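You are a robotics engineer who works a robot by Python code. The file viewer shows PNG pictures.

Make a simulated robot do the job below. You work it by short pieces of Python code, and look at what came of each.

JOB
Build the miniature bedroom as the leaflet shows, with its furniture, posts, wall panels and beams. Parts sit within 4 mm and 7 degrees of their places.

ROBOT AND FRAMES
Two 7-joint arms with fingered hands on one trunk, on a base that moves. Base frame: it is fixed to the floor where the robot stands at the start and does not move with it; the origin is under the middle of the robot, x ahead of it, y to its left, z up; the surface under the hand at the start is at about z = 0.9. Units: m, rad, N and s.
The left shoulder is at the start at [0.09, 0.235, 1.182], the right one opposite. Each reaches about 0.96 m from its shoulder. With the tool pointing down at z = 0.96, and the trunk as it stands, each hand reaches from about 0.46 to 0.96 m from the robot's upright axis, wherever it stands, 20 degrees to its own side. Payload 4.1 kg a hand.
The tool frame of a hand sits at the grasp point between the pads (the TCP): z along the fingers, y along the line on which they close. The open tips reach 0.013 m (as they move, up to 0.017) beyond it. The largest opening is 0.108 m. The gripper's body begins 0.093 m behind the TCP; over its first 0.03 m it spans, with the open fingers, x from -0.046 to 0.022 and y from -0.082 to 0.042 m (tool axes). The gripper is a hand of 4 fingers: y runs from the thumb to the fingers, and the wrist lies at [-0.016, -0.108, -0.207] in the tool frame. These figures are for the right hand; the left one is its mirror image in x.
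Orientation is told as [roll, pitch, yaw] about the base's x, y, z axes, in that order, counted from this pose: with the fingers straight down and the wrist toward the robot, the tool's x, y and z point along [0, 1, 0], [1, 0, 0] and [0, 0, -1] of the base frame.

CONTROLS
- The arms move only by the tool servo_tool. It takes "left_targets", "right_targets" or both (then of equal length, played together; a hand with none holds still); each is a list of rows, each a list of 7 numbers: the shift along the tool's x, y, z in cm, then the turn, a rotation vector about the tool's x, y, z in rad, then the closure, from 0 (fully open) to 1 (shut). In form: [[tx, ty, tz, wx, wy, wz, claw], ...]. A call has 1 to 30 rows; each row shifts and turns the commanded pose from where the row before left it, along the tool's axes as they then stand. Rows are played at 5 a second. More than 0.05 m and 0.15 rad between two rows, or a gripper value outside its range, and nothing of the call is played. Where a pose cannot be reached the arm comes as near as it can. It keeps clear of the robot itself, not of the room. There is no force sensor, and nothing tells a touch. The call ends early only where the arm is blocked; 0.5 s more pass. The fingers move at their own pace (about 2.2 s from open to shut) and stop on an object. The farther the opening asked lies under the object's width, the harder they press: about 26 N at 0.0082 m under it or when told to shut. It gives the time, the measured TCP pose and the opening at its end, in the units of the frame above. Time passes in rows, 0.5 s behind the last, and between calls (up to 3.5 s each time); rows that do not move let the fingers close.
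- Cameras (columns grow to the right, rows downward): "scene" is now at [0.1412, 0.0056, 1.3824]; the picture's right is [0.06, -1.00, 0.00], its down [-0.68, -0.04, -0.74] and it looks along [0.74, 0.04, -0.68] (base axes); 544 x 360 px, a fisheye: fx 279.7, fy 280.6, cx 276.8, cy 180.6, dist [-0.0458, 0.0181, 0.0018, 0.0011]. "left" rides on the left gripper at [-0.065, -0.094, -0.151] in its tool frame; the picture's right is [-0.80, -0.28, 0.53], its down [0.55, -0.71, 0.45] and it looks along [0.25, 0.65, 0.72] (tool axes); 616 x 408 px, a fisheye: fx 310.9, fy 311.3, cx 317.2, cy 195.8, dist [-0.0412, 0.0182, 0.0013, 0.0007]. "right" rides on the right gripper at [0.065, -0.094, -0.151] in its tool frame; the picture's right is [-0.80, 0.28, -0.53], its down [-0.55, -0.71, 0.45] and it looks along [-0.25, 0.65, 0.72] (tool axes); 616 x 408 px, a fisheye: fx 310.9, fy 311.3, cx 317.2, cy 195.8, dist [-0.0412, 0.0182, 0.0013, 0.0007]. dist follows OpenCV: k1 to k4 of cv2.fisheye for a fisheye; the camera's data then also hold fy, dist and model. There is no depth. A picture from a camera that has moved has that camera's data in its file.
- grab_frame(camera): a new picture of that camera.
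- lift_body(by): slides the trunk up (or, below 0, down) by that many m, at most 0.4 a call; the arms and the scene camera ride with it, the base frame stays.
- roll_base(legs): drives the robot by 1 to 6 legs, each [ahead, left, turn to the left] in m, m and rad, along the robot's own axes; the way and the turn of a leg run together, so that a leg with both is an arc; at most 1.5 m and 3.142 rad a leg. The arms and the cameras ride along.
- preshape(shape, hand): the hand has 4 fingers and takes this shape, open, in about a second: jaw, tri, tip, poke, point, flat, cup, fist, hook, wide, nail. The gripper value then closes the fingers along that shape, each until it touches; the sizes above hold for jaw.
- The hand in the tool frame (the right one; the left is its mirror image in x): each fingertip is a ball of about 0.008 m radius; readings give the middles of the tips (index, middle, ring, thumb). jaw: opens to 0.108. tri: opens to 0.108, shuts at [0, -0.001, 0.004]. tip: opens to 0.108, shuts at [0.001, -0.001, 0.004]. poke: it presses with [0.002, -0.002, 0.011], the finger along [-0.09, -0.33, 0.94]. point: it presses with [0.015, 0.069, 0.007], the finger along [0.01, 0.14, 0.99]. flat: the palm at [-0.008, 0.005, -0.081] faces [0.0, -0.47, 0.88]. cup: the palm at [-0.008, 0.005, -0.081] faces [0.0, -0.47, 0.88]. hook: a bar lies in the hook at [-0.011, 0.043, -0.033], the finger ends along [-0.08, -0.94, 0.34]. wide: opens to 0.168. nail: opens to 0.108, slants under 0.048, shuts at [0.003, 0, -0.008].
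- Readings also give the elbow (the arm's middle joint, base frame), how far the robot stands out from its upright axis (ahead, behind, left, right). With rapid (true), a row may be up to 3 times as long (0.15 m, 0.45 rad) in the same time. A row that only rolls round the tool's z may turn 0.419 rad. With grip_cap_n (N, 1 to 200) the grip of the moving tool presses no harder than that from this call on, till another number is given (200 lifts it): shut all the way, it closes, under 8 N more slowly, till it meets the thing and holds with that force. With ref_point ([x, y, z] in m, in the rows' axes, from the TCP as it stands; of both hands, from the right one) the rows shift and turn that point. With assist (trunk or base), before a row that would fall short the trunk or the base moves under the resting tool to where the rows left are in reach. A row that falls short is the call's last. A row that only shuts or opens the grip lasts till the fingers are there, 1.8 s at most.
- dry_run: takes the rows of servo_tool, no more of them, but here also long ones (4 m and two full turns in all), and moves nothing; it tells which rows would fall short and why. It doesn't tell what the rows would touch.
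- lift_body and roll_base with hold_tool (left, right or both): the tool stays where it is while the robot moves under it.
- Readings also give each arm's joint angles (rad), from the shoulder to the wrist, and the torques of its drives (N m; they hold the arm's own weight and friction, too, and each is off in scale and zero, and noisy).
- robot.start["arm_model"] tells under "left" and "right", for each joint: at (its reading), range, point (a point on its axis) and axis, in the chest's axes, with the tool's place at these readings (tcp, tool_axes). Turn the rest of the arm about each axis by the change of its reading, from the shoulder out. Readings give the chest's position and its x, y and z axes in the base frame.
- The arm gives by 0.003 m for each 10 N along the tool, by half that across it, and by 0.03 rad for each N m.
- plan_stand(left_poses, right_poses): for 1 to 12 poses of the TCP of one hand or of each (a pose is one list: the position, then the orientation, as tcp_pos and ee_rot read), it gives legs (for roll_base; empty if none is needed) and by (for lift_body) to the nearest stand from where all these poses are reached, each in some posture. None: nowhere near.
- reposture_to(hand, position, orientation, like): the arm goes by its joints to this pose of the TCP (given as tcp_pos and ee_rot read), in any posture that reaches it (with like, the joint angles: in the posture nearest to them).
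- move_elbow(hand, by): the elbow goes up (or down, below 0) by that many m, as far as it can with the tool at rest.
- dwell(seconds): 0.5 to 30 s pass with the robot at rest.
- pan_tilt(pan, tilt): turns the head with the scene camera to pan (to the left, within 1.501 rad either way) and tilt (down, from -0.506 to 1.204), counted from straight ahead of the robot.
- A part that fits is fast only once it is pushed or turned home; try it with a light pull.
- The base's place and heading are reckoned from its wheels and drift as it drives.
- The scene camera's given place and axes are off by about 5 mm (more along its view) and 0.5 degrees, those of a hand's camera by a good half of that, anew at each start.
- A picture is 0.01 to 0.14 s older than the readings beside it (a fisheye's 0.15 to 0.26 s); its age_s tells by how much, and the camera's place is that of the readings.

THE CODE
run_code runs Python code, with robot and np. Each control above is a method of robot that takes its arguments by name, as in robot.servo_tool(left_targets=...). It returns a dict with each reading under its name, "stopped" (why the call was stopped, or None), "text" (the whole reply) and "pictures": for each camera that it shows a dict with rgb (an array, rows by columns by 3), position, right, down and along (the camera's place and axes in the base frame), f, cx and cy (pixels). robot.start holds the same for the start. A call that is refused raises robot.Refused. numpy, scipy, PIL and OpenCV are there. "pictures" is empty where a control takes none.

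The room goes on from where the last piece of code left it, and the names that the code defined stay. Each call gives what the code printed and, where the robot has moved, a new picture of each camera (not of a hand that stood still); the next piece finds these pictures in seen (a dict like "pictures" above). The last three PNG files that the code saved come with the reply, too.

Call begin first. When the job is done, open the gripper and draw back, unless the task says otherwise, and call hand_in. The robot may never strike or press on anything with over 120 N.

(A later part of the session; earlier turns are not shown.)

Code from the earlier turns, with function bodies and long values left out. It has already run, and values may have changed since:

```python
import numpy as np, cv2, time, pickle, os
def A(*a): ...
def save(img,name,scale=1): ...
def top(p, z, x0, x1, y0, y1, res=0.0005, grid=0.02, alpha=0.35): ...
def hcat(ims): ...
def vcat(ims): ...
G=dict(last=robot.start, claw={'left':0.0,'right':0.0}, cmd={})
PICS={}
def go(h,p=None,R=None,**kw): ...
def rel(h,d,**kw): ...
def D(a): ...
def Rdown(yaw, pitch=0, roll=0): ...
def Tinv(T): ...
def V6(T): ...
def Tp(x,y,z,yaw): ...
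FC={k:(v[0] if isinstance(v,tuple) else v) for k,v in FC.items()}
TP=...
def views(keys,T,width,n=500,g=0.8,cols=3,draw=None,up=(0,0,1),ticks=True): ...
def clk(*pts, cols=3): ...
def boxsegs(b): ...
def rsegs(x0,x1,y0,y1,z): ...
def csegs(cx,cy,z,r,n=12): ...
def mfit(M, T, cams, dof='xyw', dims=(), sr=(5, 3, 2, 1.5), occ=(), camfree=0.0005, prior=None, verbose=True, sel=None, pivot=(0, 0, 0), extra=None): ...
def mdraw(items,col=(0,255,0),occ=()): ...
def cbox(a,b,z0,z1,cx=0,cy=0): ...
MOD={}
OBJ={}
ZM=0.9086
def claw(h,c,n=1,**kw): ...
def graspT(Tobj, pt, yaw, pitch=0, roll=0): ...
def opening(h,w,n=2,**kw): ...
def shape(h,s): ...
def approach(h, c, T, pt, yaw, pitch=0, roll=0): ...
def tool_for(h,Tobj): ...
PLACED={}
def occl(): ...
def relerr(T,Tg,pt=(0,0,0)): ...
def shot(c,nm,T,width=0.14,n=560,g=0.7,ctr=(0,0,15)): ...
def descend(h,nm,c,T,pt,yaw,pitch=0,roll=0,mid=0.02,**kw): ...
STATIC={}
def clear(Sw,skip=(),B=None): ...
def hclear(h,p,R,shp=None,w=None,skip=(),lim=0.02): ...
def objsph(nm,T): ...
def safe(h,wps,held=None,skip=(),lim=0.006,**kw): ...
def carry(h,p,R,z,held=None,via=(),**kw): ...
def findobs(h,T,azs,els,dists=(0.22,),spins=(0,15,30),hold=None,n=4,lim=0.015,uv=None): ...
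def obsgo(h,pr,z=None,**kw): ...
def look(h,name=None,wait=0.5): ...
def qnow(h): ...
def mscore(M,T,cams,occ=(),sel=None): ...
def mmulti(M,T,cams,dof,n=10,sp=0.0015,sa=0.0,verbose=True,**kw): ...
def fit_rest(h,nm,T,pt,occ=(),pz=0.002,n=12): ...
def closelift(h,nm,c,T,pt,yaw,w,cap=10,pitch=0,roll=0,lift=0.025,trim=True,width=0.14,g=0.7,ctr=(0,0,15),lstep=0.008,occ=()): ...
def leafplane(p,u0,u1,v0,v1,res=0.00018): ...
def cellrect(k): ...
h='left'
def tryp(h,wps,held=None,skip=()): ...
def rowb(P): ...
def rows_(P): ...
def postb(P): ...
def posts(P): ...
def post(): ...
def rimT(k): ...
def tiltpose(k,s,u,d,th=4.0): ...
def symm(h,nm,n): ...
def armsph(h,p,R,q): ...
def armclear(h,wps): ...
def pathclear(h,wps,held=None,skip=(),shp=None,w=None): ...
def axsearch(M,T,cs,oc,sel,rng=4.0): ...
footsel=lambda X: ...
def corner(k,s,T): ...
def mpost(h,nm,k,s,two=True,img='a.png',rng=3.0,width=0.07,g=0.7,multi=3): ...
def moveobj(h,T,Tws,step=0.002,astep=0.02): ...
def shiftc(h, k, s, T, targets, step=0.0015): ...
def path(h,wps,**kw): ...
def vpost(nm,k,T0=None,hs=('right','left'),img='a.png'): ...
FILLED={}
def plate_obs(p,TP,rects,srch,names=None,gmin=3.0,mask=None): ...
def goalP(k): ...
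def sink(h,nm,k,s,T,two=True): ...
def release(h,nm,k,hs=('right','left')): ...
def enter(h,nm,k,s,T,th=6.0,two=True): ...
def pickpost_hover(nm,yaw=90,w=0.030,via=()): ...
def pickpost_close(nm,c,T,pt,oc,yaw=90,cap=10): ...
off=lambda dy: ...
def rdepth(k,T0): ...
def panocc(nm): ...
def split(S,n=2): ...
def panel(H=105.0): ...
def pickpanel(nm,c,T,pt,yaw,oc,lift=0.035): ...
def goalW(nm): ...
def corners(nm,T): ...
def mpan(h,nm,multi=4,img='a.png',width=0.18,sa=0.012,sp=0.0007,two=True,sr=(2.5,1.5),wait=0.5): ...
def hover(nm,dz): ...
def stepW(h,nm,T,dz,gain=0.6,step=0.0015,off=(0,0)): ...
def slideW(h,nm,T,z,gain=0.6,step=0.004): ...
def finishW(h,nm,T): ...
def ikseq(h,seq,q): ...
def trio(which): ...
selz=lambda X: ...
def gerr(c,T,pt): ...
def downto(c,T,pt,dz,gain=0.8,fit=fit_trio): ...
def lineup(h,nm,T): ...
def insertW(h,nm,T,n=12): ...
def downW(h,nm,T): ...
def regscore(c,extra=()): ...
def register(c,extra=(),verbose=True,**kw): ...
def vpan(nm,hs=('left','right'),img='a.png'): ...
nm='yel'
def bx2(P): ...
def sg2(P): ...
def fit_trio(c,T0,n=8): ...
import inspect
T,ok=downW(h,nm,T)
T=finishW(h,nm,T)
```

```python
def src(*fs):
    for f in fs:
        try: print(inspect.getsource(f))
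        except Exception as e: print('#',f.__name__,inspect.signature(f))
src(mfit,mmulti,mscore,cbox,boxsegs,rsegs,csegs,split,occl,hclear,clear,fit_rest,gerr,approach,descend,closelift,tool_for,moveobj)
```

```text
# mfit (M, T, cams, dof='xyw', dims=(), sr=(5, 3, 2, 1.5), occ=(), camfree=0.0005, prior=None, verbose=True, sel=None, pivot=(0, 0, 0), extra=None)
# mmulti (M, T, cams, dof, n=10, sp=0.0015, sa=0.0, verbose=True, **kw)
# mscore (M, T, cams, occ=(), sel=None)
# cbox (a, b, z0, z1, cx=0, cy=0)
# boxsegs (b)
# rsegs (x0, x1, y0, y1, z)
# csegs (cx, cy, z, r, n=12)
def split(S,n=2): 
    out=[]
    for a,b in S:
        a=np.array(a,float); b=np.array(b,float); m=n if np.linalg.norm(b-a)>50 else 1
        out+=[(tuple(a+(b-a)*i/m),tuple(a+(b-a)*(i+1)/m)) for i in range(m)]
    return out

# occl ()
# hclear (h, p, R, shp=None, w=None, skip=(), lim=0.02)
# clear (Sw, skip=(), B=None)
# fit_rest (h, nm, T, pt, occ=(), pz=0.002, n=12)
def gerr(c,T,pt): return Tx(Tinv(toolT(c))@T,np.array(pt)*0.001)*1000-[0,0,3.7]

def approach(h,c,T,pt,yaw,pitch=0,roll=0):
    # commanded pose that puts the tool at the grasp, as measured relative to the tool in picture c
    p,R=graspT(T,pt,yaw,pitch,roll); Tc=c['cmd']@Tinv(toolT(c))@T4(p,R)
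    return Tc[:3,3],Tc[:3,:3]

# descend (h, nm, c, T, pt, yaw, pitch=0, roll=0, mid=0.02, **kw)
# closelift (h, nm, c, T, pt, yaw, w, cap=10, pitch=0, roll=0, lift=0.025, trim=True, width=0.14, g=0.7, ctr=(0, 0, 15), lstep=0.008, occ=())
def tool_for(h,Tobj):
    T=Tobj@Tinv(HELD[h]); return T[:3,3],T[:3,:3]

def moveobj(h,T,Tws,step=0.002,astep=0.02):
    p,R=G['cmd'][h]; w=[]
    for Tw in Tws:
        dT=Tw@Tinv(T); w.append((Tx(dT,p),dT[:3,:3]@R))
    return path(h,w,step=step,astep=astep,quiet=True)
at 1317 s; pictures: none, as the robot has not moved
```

```python
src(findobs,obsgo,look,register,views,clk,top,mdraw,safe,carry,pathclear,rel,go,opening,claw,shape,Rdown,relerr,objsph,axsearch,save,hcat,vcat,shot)
save(hcat([leafplane(PICS['cell9'],*cellrect(9)),leafplane(PICS['cell10'],*cellrect(10))]),'a.png')
save(hcat([leafplane(PICS['cell11'],*cellrect(11)),leafplane(PICS['cell12'],*cellrect(12))]),'b.png')
```

```text
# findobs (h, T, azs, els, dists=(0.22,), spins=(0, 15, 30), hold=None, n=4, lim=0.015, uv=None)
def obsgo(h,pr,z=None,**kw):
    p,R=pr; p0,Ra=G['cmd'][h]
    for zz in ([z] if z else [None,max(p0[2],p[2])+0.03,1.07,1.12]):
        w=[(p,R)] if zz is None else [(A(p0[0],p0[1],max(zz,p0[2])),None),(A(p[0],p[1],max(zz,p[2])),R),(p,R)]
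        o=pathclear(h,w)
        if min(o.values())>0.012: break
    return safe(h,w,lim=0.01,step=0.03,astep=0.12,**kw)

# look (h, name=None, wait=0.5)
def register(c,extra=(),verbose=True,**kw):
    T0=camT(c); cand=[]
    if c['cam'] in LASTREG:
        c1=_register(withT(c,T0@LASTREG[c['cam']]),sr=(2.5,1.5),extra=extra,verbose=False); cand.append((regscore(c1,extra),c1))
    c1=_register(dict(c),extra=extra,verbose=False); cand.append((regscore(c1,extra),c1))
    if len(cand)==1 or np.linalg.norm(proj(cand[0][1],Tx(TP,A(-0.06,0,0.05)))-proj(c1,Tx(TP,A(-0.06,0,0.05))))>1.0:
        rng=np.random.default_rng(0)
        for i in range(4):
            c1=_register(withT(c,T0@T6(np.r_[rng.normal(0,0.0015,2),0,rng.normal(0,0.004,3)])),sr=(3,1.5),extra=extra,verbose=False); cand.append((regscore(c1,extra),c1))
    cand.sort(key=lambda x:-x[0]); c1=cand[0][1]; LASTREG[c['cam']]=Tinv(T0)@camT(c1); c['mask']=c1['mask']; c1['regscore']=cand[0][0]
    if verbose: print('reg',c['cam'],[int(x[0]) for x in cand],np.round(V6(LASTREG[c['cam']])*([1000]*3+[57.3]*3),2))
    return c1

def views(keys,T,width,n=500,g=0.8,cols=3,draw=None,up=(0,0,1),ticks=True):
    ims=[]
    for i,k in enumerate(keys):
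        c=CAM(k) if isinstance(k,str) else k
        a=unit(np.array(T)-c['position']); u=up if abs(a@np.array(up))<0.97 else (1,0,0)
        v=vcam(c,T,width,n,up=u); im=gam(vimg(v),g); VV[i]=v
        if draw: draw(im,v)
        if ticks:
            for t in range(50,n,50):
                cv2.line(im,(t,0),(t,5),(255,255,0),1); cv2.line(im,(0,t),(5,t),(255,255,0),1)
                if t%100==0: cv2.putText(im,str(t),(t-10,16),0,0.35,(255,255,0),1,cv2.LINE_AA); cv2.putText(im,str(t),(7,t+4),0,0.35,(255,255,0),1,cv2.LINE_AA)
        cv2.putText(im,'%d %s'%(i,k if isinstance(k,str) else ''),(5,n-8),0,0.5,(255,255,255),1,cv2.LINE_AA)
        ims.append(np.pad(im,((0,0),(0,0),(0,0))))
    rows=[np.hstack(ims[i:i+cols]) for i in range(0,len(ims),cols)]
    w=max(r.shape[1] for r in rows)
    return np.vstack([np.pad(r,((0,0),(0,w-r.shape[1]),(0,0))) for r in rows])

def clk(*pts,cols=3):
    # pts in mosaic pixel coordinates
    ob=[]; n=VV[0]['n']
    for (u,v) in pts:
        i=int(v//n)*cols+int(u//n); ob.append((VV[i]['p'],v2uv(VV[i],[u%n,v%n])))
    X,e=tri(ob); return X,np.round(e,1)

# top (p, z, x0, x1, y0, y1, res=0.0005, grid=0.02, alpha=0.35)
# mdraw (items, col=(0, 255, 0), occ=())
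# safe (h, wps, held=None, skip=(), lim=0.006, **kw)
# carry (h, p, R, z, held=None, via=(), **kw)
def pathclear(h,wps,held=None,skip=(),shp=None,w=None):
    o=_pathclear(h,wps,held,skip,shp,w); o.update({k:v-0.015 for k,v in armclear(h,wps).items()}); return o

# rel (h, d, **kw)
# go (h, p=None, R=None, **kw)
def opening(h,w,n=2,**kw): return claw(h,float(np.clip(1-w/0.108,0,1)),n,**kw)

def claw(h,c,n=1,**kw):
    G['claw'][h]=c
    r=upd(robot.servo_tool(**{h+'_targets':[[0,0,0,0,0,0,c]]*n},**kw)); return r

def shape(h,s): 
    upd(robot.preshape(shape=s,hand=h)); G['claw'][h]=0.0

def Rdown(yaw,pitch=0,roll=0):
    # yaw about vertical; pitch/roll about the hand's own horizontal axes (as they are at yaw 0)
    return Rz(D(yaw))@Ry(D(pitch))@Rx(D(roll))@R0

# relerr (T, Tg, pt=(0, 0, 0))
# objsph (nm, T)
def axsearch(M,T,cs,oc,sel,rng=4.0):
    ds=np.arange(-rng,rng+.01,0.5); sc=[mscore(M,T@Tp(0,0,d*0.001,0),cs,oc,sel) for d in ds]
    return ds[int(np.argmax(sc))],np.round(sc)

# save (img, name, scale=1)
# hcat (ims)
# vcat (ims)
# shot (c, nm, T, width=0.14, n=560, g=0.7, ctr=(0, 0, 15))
at 1317 s; pictures: a.png, b.png
```

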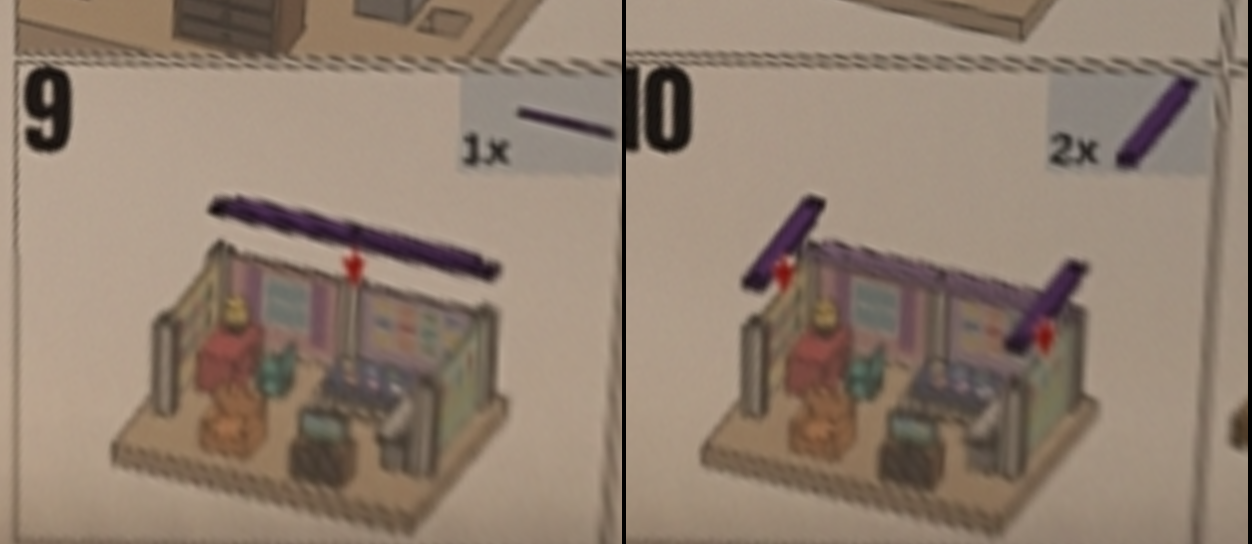

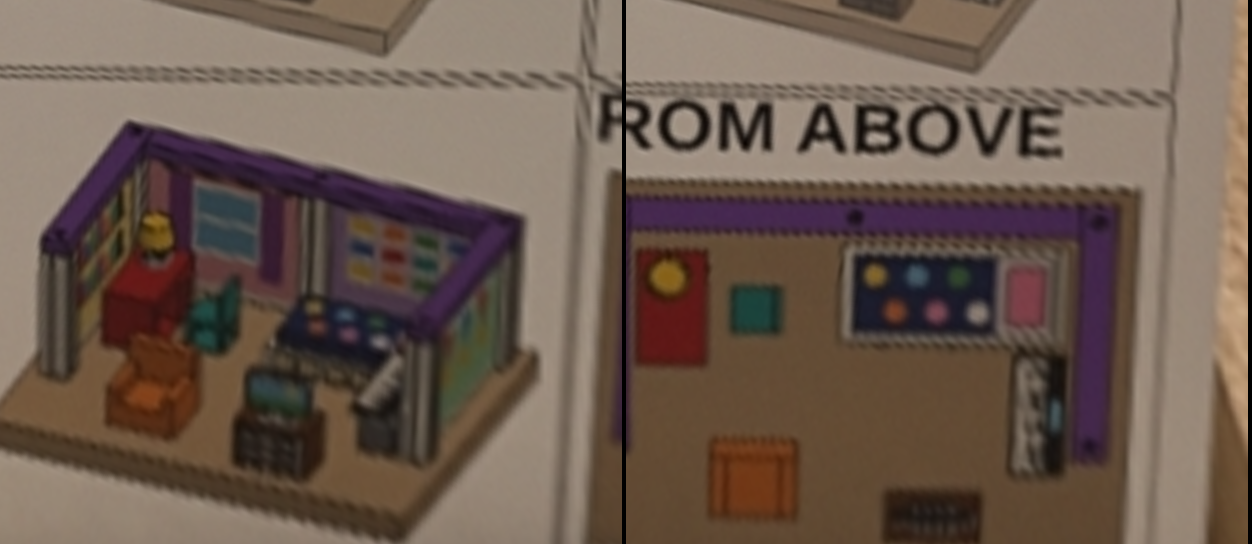

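```python
save(top(FC['pr2'],0.9086+0.012,0.42,0.76,-0.44,-0.08,res=0.0004),'a.png')
save(views(['lbeamlow','pr1','pr2','pr3','pr4','pr5'],A(0.462,-0.255,0.915),0.33,n=480,cols=3),'b.png')
save(views(['beamlow','pr1','pr2','pr3','pr4','pr5'],A(0.62,-0.30,0.915),0.2,n=480,cols=3),'c.png')
for k in ['lbeamlow','beamlow','pr1','pr2','pr3','pr4','pr5']: print(k,np.round(FC[k]['position'],3),FC[k].get('cam'))
print(MOD['yel'],MOD['p0'].keys())
```

```text
lbeamlow [ 0.38  -0.017  1.062] right
beamlow [ 0.434 -0.243  1.054] right
pr1 [ 0.443 -0.323  1.157] right
pr2 [ 0.504 -0.255  1.155] right
pr3 [ 0.568 -0.245  1.155] right
pr4 [ 0.636 -0.264  1.157] right
pr5 [ 0.673 -0.017  1.156] right
{'P': {'t': 3.8, 'L': 114.4, 'H': 103.8}, 'boxes': <function panel.<locals>.<lambda> at 0x7f9949a6c900>, 'segs': <function panel.<locals>.<lambda> at 0x7f9949a6e0c0>} dict_keys(['P', 'boxes', 'segs', 'cboxes'])
at 1317 s; pictures: a.png, b.png, c.png
```

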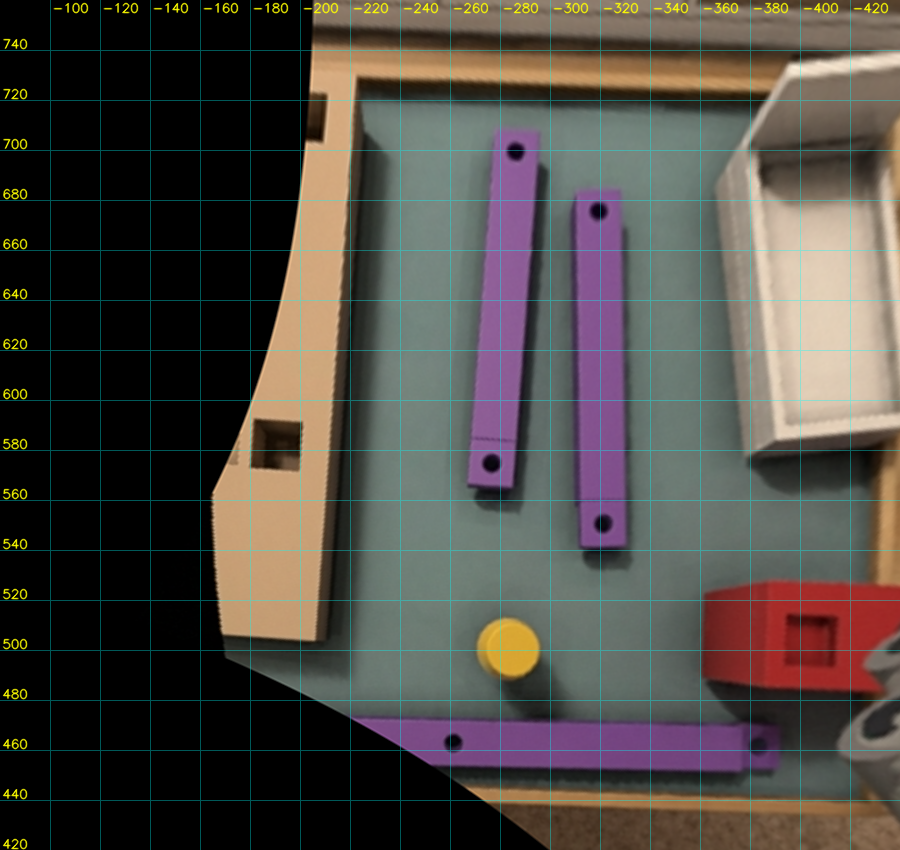

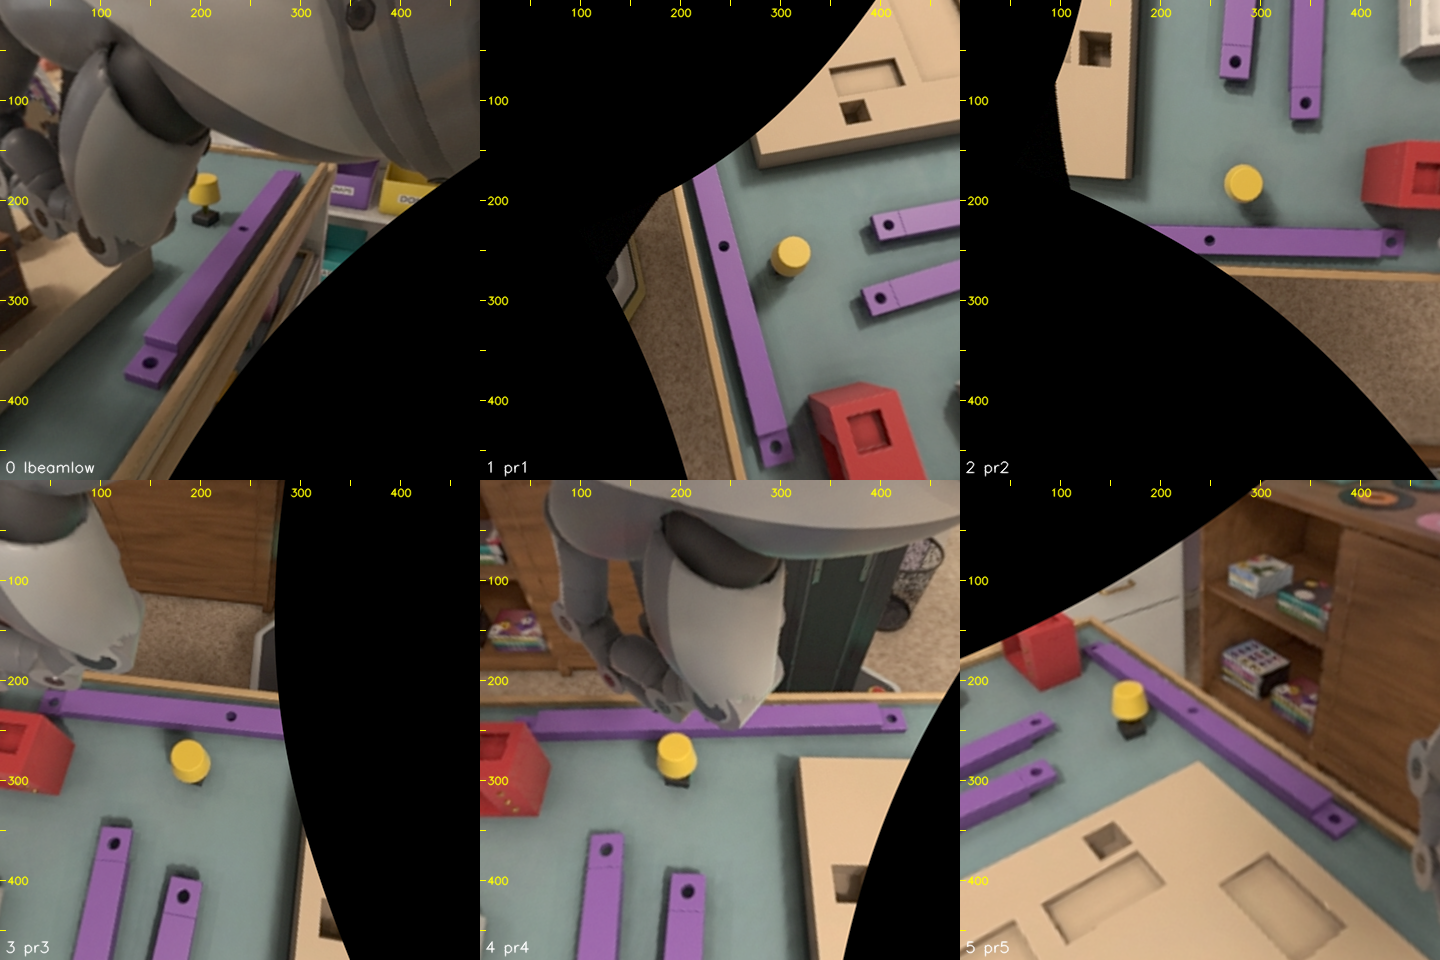

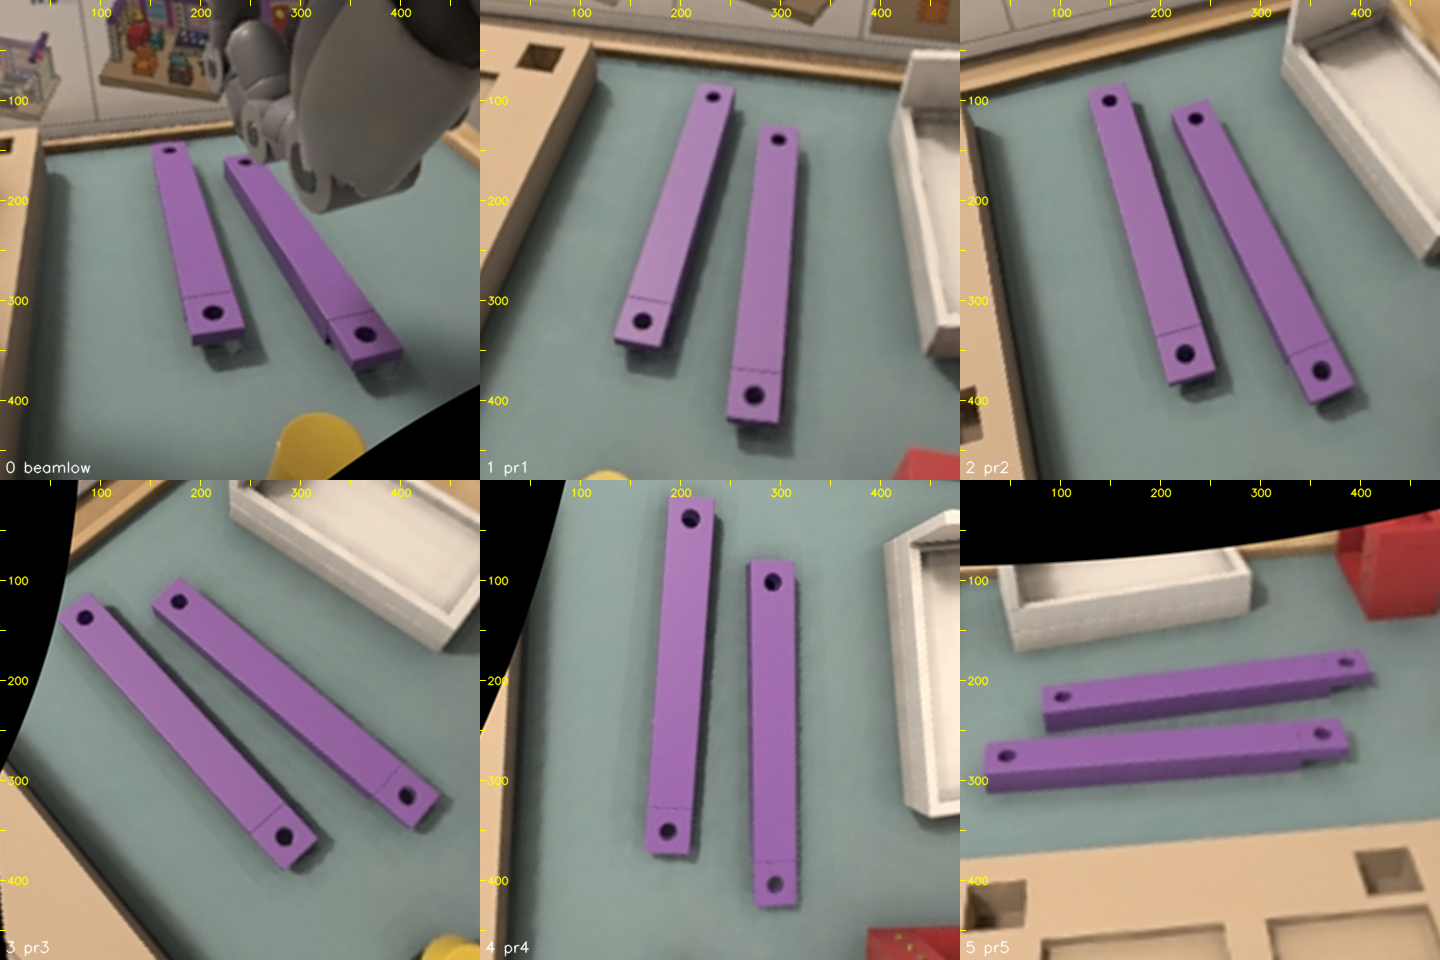

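```python
M=MOD['yel']; print(M['boxes'](M['P'])); print(M['segs'](M['P'])[:6])
M=MOD['p0']; print(M['P'],M['boxes'](M['P']),M['cboxes'](M['P']) if callable(M['cboxes']) else M['cboxes'])
print(cbox(10,20,0,5,1,2)); print(boxsegs(cbox(10,20,0,5))[:3]); print(csegs(0,0,1,3,4)); print(STATIC); print(OBJ['yel'], OBJ['p0'])
print(MOD['lamp']['P'],MOD['lamp']['boxes'](MOD['lamp']['P']))
print([ (k,np.round(V6(Tinv(TP)@PLACED[v])*([1000]*3+[57.3]*3),1)) for k,v in FILLED.items()])
```

```text
[(-1.9, 1.9, -57.2, 57.2, 0, 103.8)]
[((np.float64(-1.9), np.float64(-57.2), np.float64(0.0)), (np.float64(1.9), np.float64(-57.2), np.float64(0.0))), ((np.float64(-1.9), np.float64(-57.2), np.float64(103.8)), (np.float64(1.9), np.float64(-57.2), np.float64(103.8))), ((np.float64(-1.9), np.float64(57.2), np.float64(0.0)), (np.float64(1.9), np.float64(57.2), np.float64(0.0))), ((np.float64(-1.9), np.float64(57.2), np.float64(103.8)), (np.float64(1.9), np.float64(57.2), np.float64(103.8))), ((np.float64(-1.9), np.float64(-57.2), np.float64(0.0)), (np.float64(-1.9), np.float64(0.0), np.float64(0.0))), ((np.float64(-1.9), np.float64(0.0), np.float64(0.0)), (np.float64(-1.9), np.float64(57.2), np.float64(0.0)))]
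{'a': 17.8, 'g': 5.5, 'd': 4.5, 'H': 121.0, 'fa': 17.6, 'fh': 15.4} [(2.75, 8.9, 2.75, 8.9, 15.4, 121.0), (-8.9, -2.75, 2.75, 8.9, 15.4, 121.0), (2.75, 8.9, -8.9, -2.75, 15.4, 121.0), (-8.9, -2.75, -8.9, -2.75, 15.4, 121.0), (-4.4, 4.4, -4.4, 4.4, 15.4, 121.0), (-8.8, 8.8, -8.8, 8.8, 0, 15.4)] [(-9, 9, -9, 9, 0, 121.0), (-3, 3, -3, 3, 121.0, 134.0)]
(-4.0, 6.0, -8.0, 12.0, 0, 5)
[((-5.0, -10.0, 0), (5.0, -10.0, 0)), ((-5.0, -10.0, 5), (5.0, -10.0, 5)), ((-5.0, 10.0, 0), (5.0, 10.0, 0))]
[((np.float64(3.6213203435596424), np.float64(0.0), 1), (np.float64(2.2174191837137546e-16), np.float64(3.6213203435596424), 1)), ((np.float64(2.2174191837137546e-16), np.float64(3.6213203435596424), 1), (np.float64(-3.6213203435596424), np.float64(4.4348383674275093e-16), 1)), ((np.float64(-3.6213203435596424), np.float64(4.4348383674275093e-16), 1), (np.float64(-6.652257551141264e-16), np.float64(-3.6213203435596424), 1)), ((np.float64(-6.652257551141264e-16), np.float64(-3.6213203435596424), 1), (np.float64(3.6213203435596424), np.float64(-8.869676734855019e-16), 1))]
{'rack': (array([[ 0.9991,  0.0419,  0.    ,  0.6485],
       [-0.0419,  0.9991, -0.    ,  0.429 ],
       [-0.    ,  0.    ,  1.    ,  0.932 ],
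       [ 0.    ,  0.    ,  0.    ,  1.    ]]), (-34, 34, -143.5, 143.5, -23.5, 0)), 'prack': (array([[ 0.9992,  0.0401,  0.    ,  0.735 ],
       [-0.0401,  0.9992, -0.    ,  0.427 ],
       [-0.    ,  0.    ,  1.    ,  0.9265],
       [ 0.    ,  0.    ,  0.    ,  1.    ]]), (-20, 20, -133, 133, -20, 0)), 'beams': (array([[ 1.    ,  0.    ,  0.    ,  0.62  ],
       [ 0.    ,  1.    ,  0.    , -0.295 ],
       [ 0.    ,  0.    ,  1.    ,  0.9086],
       [ 0.    ,  0.    ,  0.    ,  1.    ]]), (-90, 90, -40, 40, 0, 14)), 'lbeam': (array([[ 0.9998,  0.0175,  0.    ,  0.462 ],
       [-0.0175,  0.9998, -0.    , -0.255 ],
       [-0.    ,  0.    ,  1.    ,  0.9086],
       [ 0.    ,  0.    ,  0.    ,  1.    ]]), (-10, 10, -137, 137, 0, 14))}
[[ 0.9998  0.0181 -0.0003  0.6207]
 [-0.0181  0.9998 -0.      0.3555]
 [ 0.0003  0.      1.      0.9097]
 [ 0.      0.      0.      1.    ]] [[ 0.9991  0.0419  0.      0.7281]
 [-0.0419  0.9991  0.      0.3178]
 [ 0.      0.      1.      0.9105]
 [ 0.      0.      0.      1.    ]]
{'a': 16, 'h': 8, 'z0': 20, 'z1': 36, 'r0': 12, 'r1': 9.4} [(-8.0, 8.0, -8.0, 8.0, 0, 8), (-6.627, 6.627, -6.627, 6.627, 20, 36), (-8.695, 8.695, -3.572, 3.572, 20, 36), (-3.572, 3.572, -8.695, 8.695, 20, 36), (-8.399999999999999, 8.399999999999999, -8.399999999999999, 8.399999999999999, 20, 21), (-11.040000000000001, 11.040000000000001, -4.5, 4.5, 20, 21), (-4.5, 4.5, -11.040000000000001, 11.040000000000001, 20, 21)]
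[('FL', array([-124.8,  125. ,  -16. ,    0. ,   -0.3,    0.2])), ('BL', array([  0.1, 125.4, -16.1,   0. ,  -0.1,   0.8])), ('BM', array([ -0.4,  -0.3, -15.8,  -0.3,   0.2,  -0.6])), ('BR', array([   0.3, -124.9,  -15.6,   -0. ,   -0. ,   -0.5])), ('FR', array([-125.4, -125.2,  -15.8,   -0.1,   -0.1,    0.7]))]
at 1317 s; pictures: none, as the robot has not moved
```

```python
def prof_segs(pts,w,axis):
    # outline pts (s,z) extruded across width w; axis: 'x' or 'y' is the long axis
    f=(lambda s,t,z:(s,t,z)) if axis=='x' else (lambda s,t,z:(t,s,z)); S=[]
    for i,(s,z) in enumerate(pts):
        s2,z2=pts[(i+1)%len(pts)]; S.append((f(s,-w/2,z),f(s,w/2,z)))
        n=max(1,int(abs(s2-s)//45))
        for t in (-w/2,w/2):
            for j in range(n): S.append((f(s+(s2-s)*j/n,t,z+(z2-z)*j/n),f(s+(s2-s)*(j+1)/n,t,z+(z2-z)*(j+1)/n)))
    return S
def lbeamM():
    def boxes(P): 
        w=P['w']/2; return [(-w,w,-125+P['l'],125-P['l'],0,P['H']),(-w,w,-125-P['e'],125+P['e'],0,P['h'])]
    def segs(P):
        a=125-P['l']; b=125+P['e']
        return prof_segs([(-b,0),(b,0),(b,P['h']),(a,P['h']),(a,P['H']),(-a,P['H']),(-a,P['h']),(-b,P['h'])],P['w'],'y')+csegs(0,0,P['H'],P['r'],10)+csegs(0,125,P['h'],P['r'],10)+csegs(0,-125,P['h'],P['r'],10)
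    return dict(P=dict(w=18.,H=12.,h=6.,l=9.5,e=9.,r=3.5),boxes=boxes,segs=segs)
def sbeamM():
    # lap at +y, full end at -y
    def boxes(P): 
        w=P['w']/2; return [(-w,w,-62.5-P['e'],62.5-P['l'],0,P['H']),(-w,w,62.5-P['l'],62.5+P['e'],P['h'],P['H'])]
    def segs(P):
        a=62.5-P['l']; b=62.5+P['e']
        return prof_segs([(-b,0),(a,0),(a,P['h']),(b,P['h']),(b,P['H']),(-b,P['H'])],P['w'],'y')+csegs(0,62.5,P['H'],P['r'],10)+csegs(0,-62.5,P['H'],P['r'],10)
    return dict(P=dict(w=18.,H=12.,h=6.,l=9.5,e=9.,r=3.5),boxes=boxes,segs=segs)
MOD['LB']=lbeamM(); MOD['S1']=sbeamM(); MOD['S2']=MOD['S1']
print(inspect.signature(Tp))
TB={'LB':Tp(0.4625,-0.2605,ZM,D(-1.0)),'S1':Tp(0.637,-0.281,ZM,D(90-4.5)),'S2':Tp(0.613,-0.320,ZM,D(90+1))}
print(TB['LB'])
cs=[FC[k] for k in ['pr1','pr2','pr3','pr4','pr5','beamlow']]
for k in ['S1','S2']:
    TB[k]=mfit(MOD[k],TB[k],cs,'xyw',sr=(4,2.5,1.5))
    TB[k]=mfit(MOD[k],TB[k],cs,'xyw',dims=('w','H','h','l','e','r'),sr=(2.5,1.5))
    print(MOD[k]['P'])
save(views(cs,A(0.62,-0.30,0.915),0.2,n=480,cols=3,draw=mdraw([(MOD[k],TB[k]) for k in ('S1','S2')])),'a.png')
```

```text
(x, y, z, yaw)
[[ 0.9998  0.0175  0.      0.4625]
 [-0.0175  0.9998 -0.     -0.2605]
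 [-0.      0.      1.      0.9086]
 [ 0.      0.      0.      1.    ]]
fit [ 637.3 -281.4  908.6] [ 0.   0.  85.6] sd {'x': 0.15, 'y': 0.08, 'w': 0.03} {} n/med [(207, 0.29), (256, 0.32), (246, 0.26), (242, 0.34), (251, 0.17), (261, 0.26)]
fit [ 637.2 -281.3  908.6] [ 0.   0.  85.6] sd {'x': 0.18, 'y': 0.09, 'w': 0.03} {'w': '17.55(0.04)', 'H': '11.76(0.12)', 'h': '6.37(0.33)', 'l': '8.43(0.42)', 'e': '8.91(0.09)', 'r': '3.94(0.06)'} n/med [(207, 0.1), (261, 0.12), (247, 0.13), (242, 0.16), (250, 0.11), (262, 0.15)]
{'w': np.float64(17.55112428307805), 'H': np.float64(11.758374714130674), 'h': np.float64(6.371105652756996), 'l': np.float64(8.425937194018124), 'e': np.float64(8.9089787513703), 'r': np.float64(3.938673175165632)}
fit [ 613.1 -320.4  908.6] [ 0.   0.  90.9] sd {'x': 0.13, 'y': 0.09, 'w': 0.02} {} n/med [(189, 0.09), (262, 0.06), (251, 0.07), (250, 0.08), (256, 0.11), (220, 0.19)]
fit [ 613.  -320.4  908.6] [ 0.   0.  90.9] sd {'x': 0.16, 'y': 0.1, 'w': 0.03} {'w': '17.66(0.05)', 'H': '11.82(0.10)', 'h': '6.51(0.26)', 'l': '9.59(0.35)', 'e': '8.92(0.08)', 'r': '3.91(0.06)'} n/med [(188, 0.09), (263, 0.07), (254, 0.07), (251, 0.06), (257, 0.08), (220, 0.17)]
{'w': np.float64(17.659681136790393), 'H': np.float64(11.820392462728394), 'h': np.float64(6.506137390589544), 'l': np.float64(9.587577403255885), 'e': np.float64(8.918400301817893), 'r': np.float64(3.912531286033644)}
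at 1317 s; pictures: a.png
```

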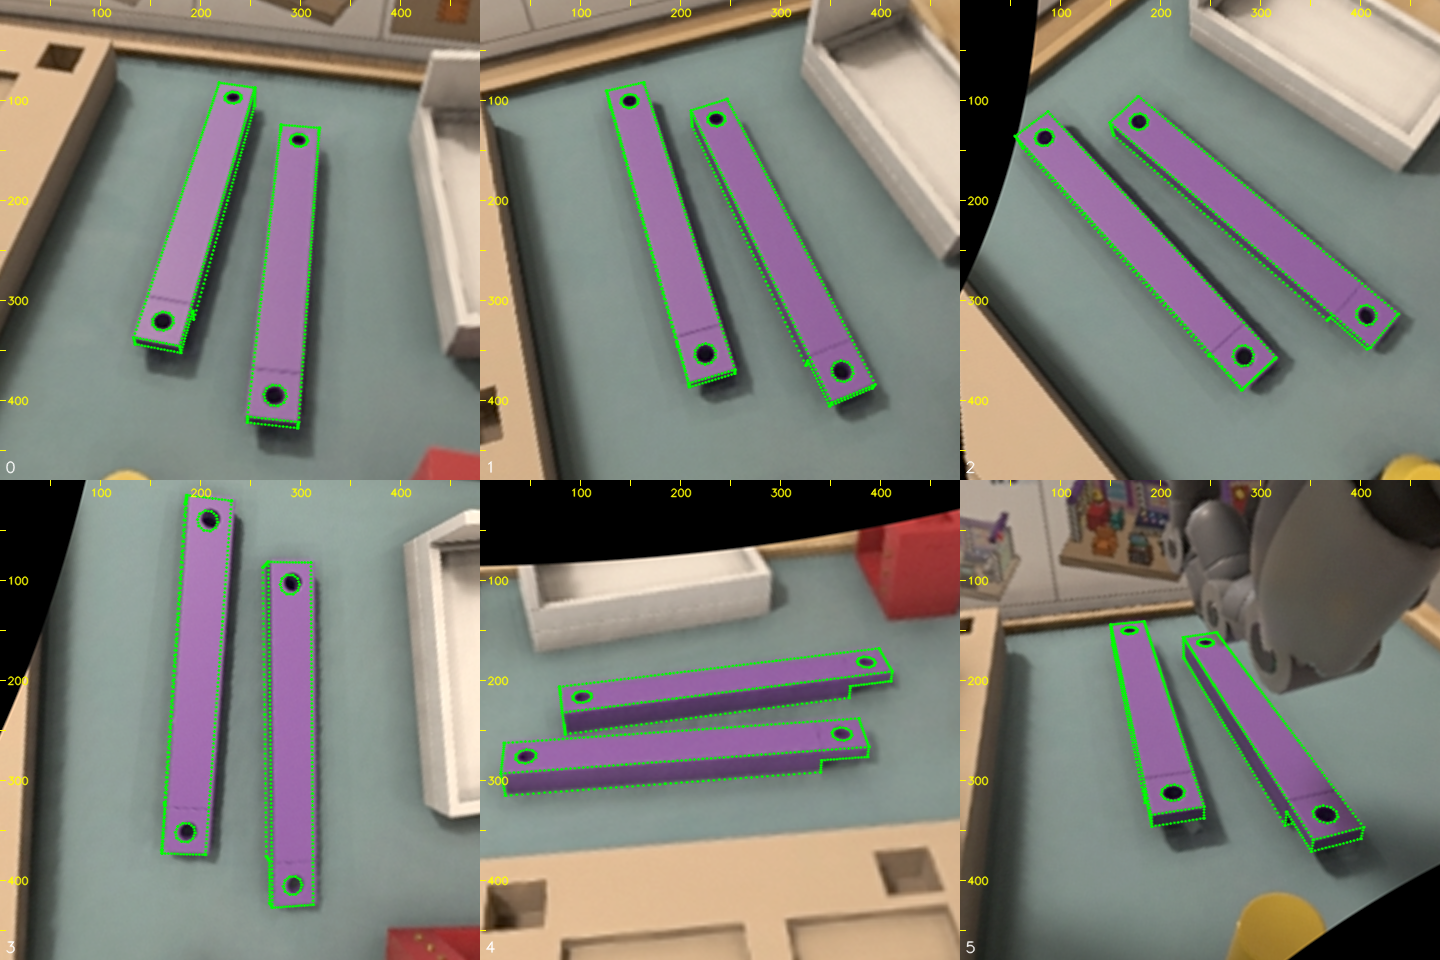

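```python
for k in ['S1','LB']: MOD[k]['P'].update(w=17.7,H=11.9,h=6.1,l=9.4,e=8.95,r=3.9)
cs=[FC[k] for k in ['pr1','pr2','pr4','pr5','lbeamlow','pr3']]
TB['LB']=mfit(MOD['LB'],TB['LB'],cs,'xyw',sr=(4,2.5,1.5))
save(views(cs,A(0.462,-0.255,0.915),0.33,n=480,cols=3,draw=mdraw([(MOD['LB'],TB['LB'])])),'a.png')
STATIC.pop('beams'); STATIC.pop('lbeam')
for k in TB: OBJ[k]=TB[k]
print(G['cmd']['left'],G['cmd']['right']); print(np.round(qnow('left'),2),np.round(qnow('right'),2))
print(tryp('left',[(A(0.62,0.25,1.2),None)]))
```

```text
fit [ 462.3 -261.4  908.6] [ 0.   0.  -1.2] sd {'x': 0.09, 'y': 0.12, 'w': 0.02} {} n/med [(289, 0.18), (255, 0.09), (338, 0.12), (443, 0.12), (449, 0.15), (246, 0.12)]
(array([0.6576, 0.0492, 1.1476]), array([[ 0.9951, -0.099 ,  0.0031],
       [-0.0983, -0.9909, -0.0914],
       [ 0.0122,  0.0907, -0.9958]])) (array([ 0.6092, -0.0894,  1.1143]), array([[-0.0002,  0.7693,  0.6388],
       [ 0.9964,  0.0546, -0.0654],
       [-0.0853,  0.6365, -0.7666]]))
[ 1.61  0.86 -1.05  1.48  2.18 -1.26 -0.68] [ 1.82  0.96 -1.48  2.31 -2.6   1.62 -1.38]
{} 3 every row is in reach
True
at 1317 s; pictures: scene, a.png
```

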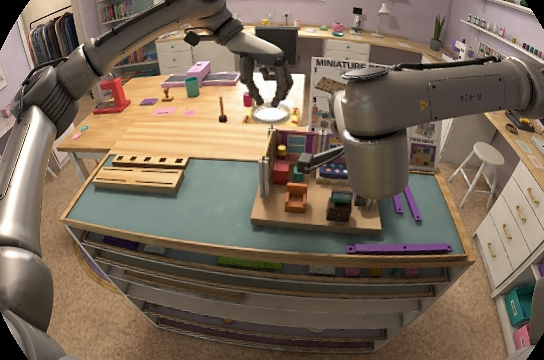

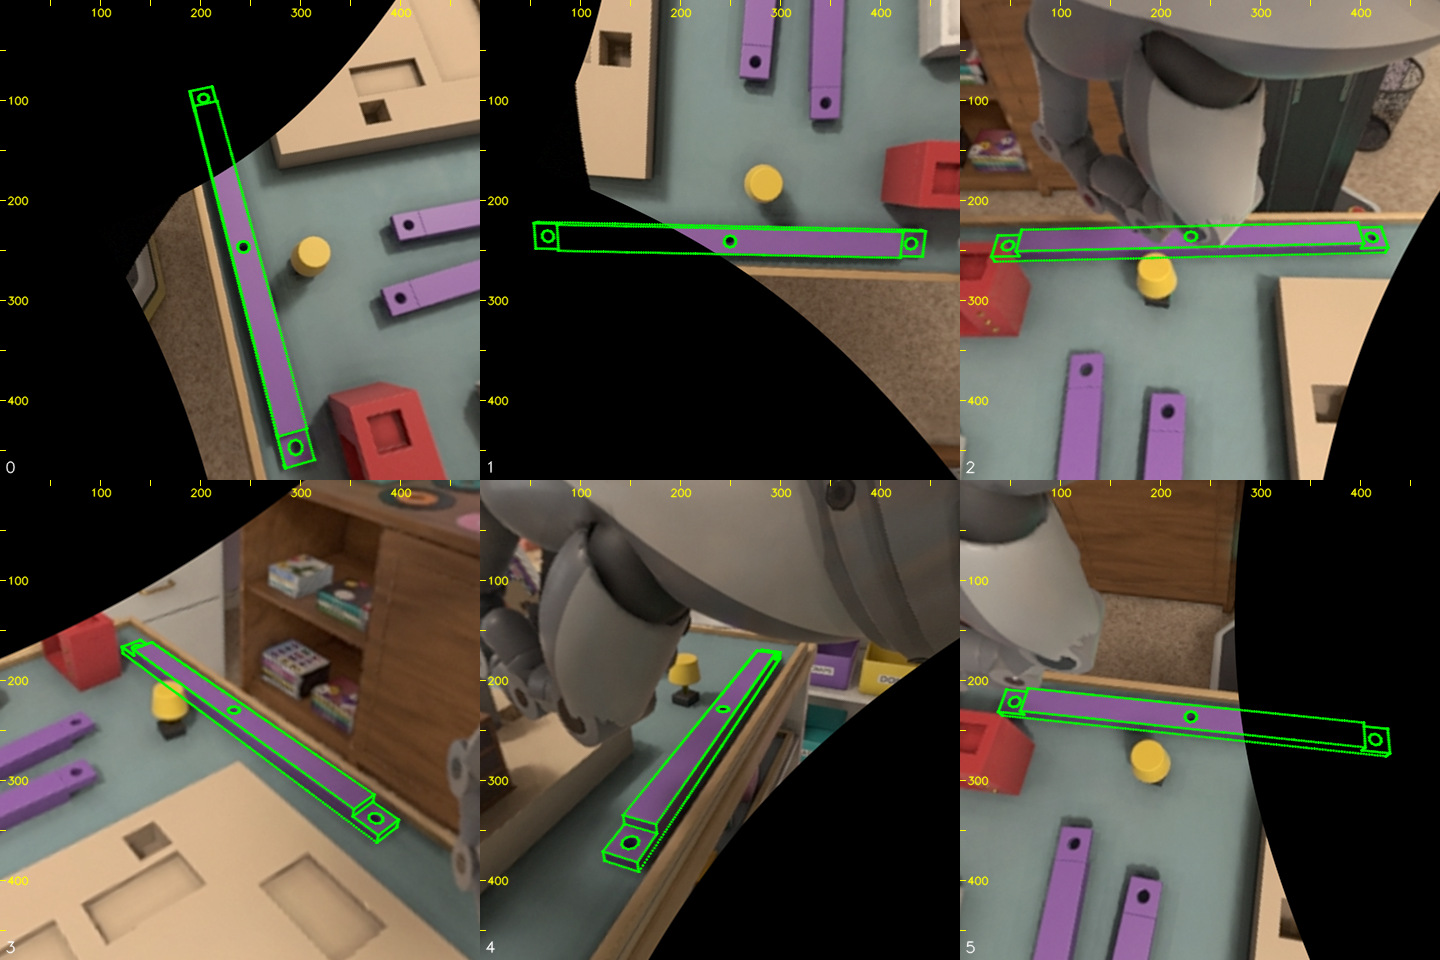

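```python
def rimM():
    def boxes(P): return [(-P['w'],0,-150,150,-10,P['H'])]
    def segs(P):
        S=[]
        for y in range(-150,150,50):
            for (x,z) in [(0,0),(0,P['H']),(-P['w'],P['H'])]: S.append(((x,y,z),(x,y+50,z)))
        return S
    return dict(P=dict(w=4.,H=5.),boxes=boxes,segs=segs)
MR=rimM(); TR=Tp(0.4445,-0.26,ZM,D(-2.0))
cs=[FC[k] for k in ['pr1','pr2','pr4','pr5','lbeamlow','pr3']]
oc=[(MOD['LB'],TB['LB'])]
TR=mfit(MR,TR,cs,'xw',dims=('w','H'),sr=(3,2,1.5),occ=oc)
save(views(cs,A(0.445,-0.28,0.912),0.09,n=480,cols=3),'a.png')
save(views(cs,A(0.445,-0.28,0.912),0.09,n=480,cols=3,draw=mdraw([(MOD['LB'],TB['LB']),(MR,TR,(255,255,0))])),'b.png')
```

```text
fit [ 443.5 -260.   908.6] [ 0.   0.  -2.3] sd {'x': 0.14, 'w': 0.02} {'w': '0.00(0.04)', 'H': '6.14(0.28)'} n/med [(170, 0.1), (134, 0.11), (180, 0.08), (288, 0.16), (288, 0.09), (110, 0.11)]
at 1317 s; pictures: a.png, b.png
```

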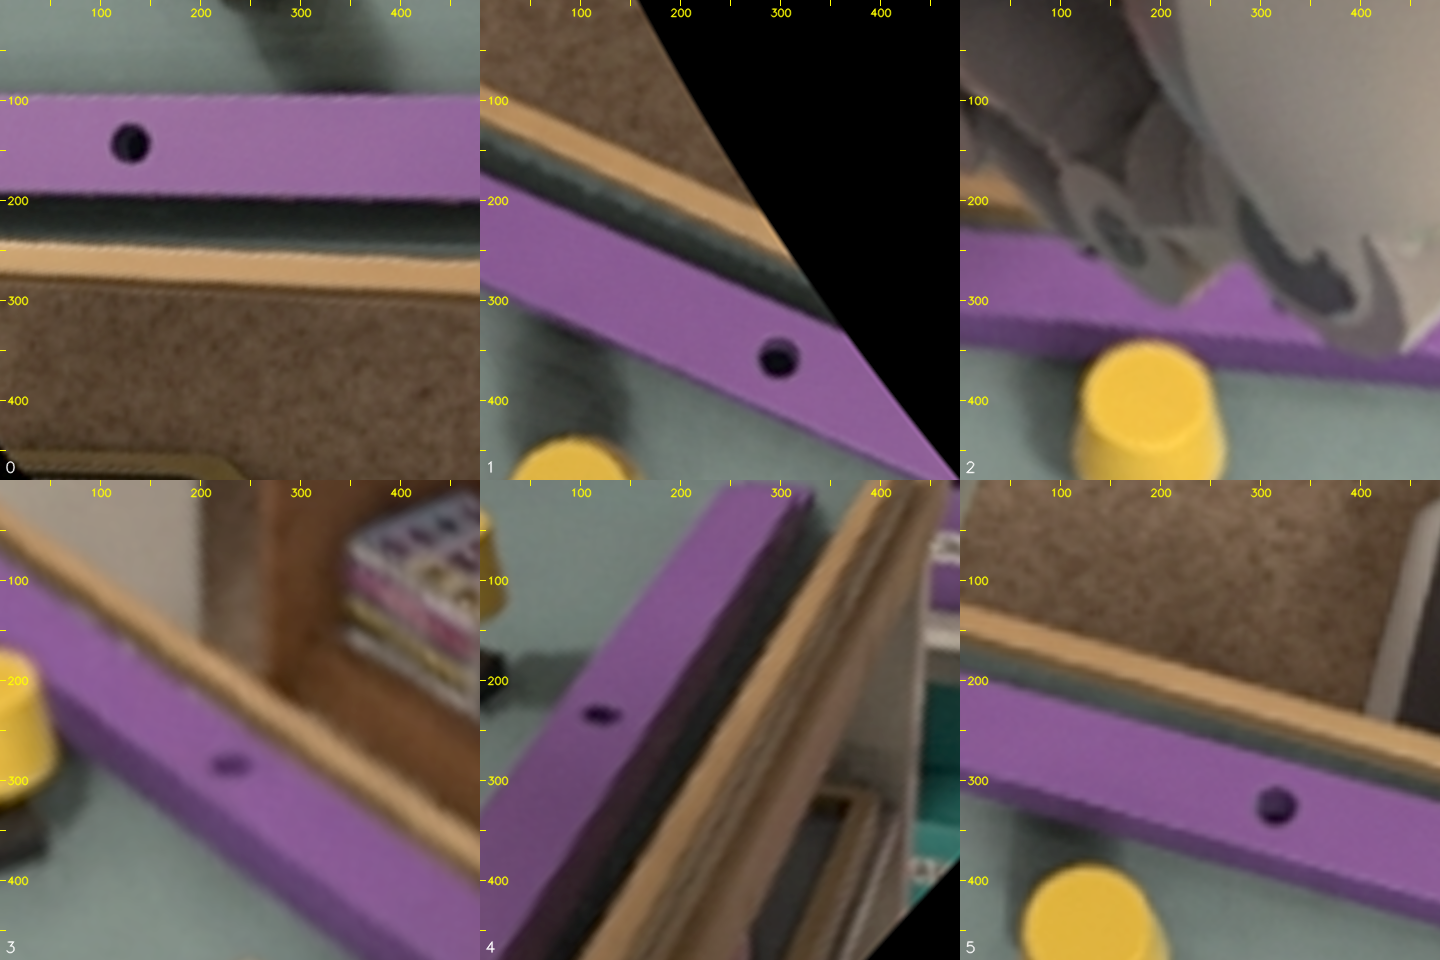

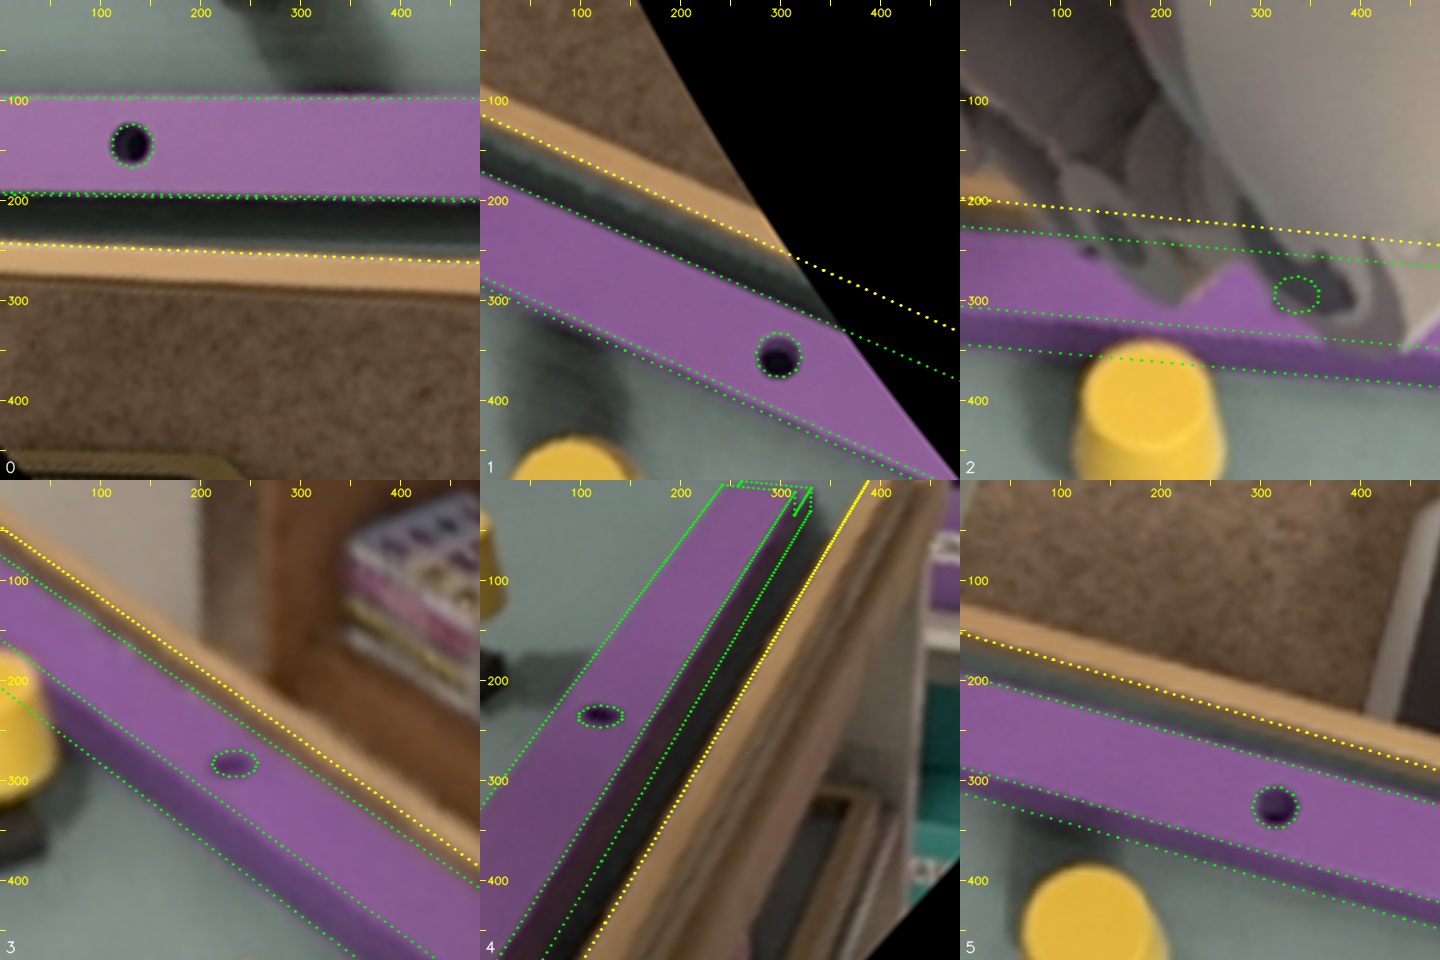

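```python
STATIC['rim']=(TR,(-7,0,-200,200,-10,6.2))
path('left',[(A(0.62,0.25,1.2),None)],step=0.03)
h='right'; nm='LB'; T=TB['LB']
p,R=graspT(T,(0,0,15),0); print(p)
w=[(A(0.60,-0.12,1.16),None),(A(0.50,-0.26,1.13),R),(p+[0,0,0.07],R)]
print(tryp(h,w))
```

```text
left pos [0.6228 0.2512 1.2001] rpy(deg) [  0.6  -5.4 -95.9] w 0.0159 | err mm [2.8 1.2 0.1] deg [-0.2  0.1 -0.2]
[ 0.4623 -0.2614  0.9273]
{} 5 every row is in reach
True
at 1319 s; pictures: scene, left
```

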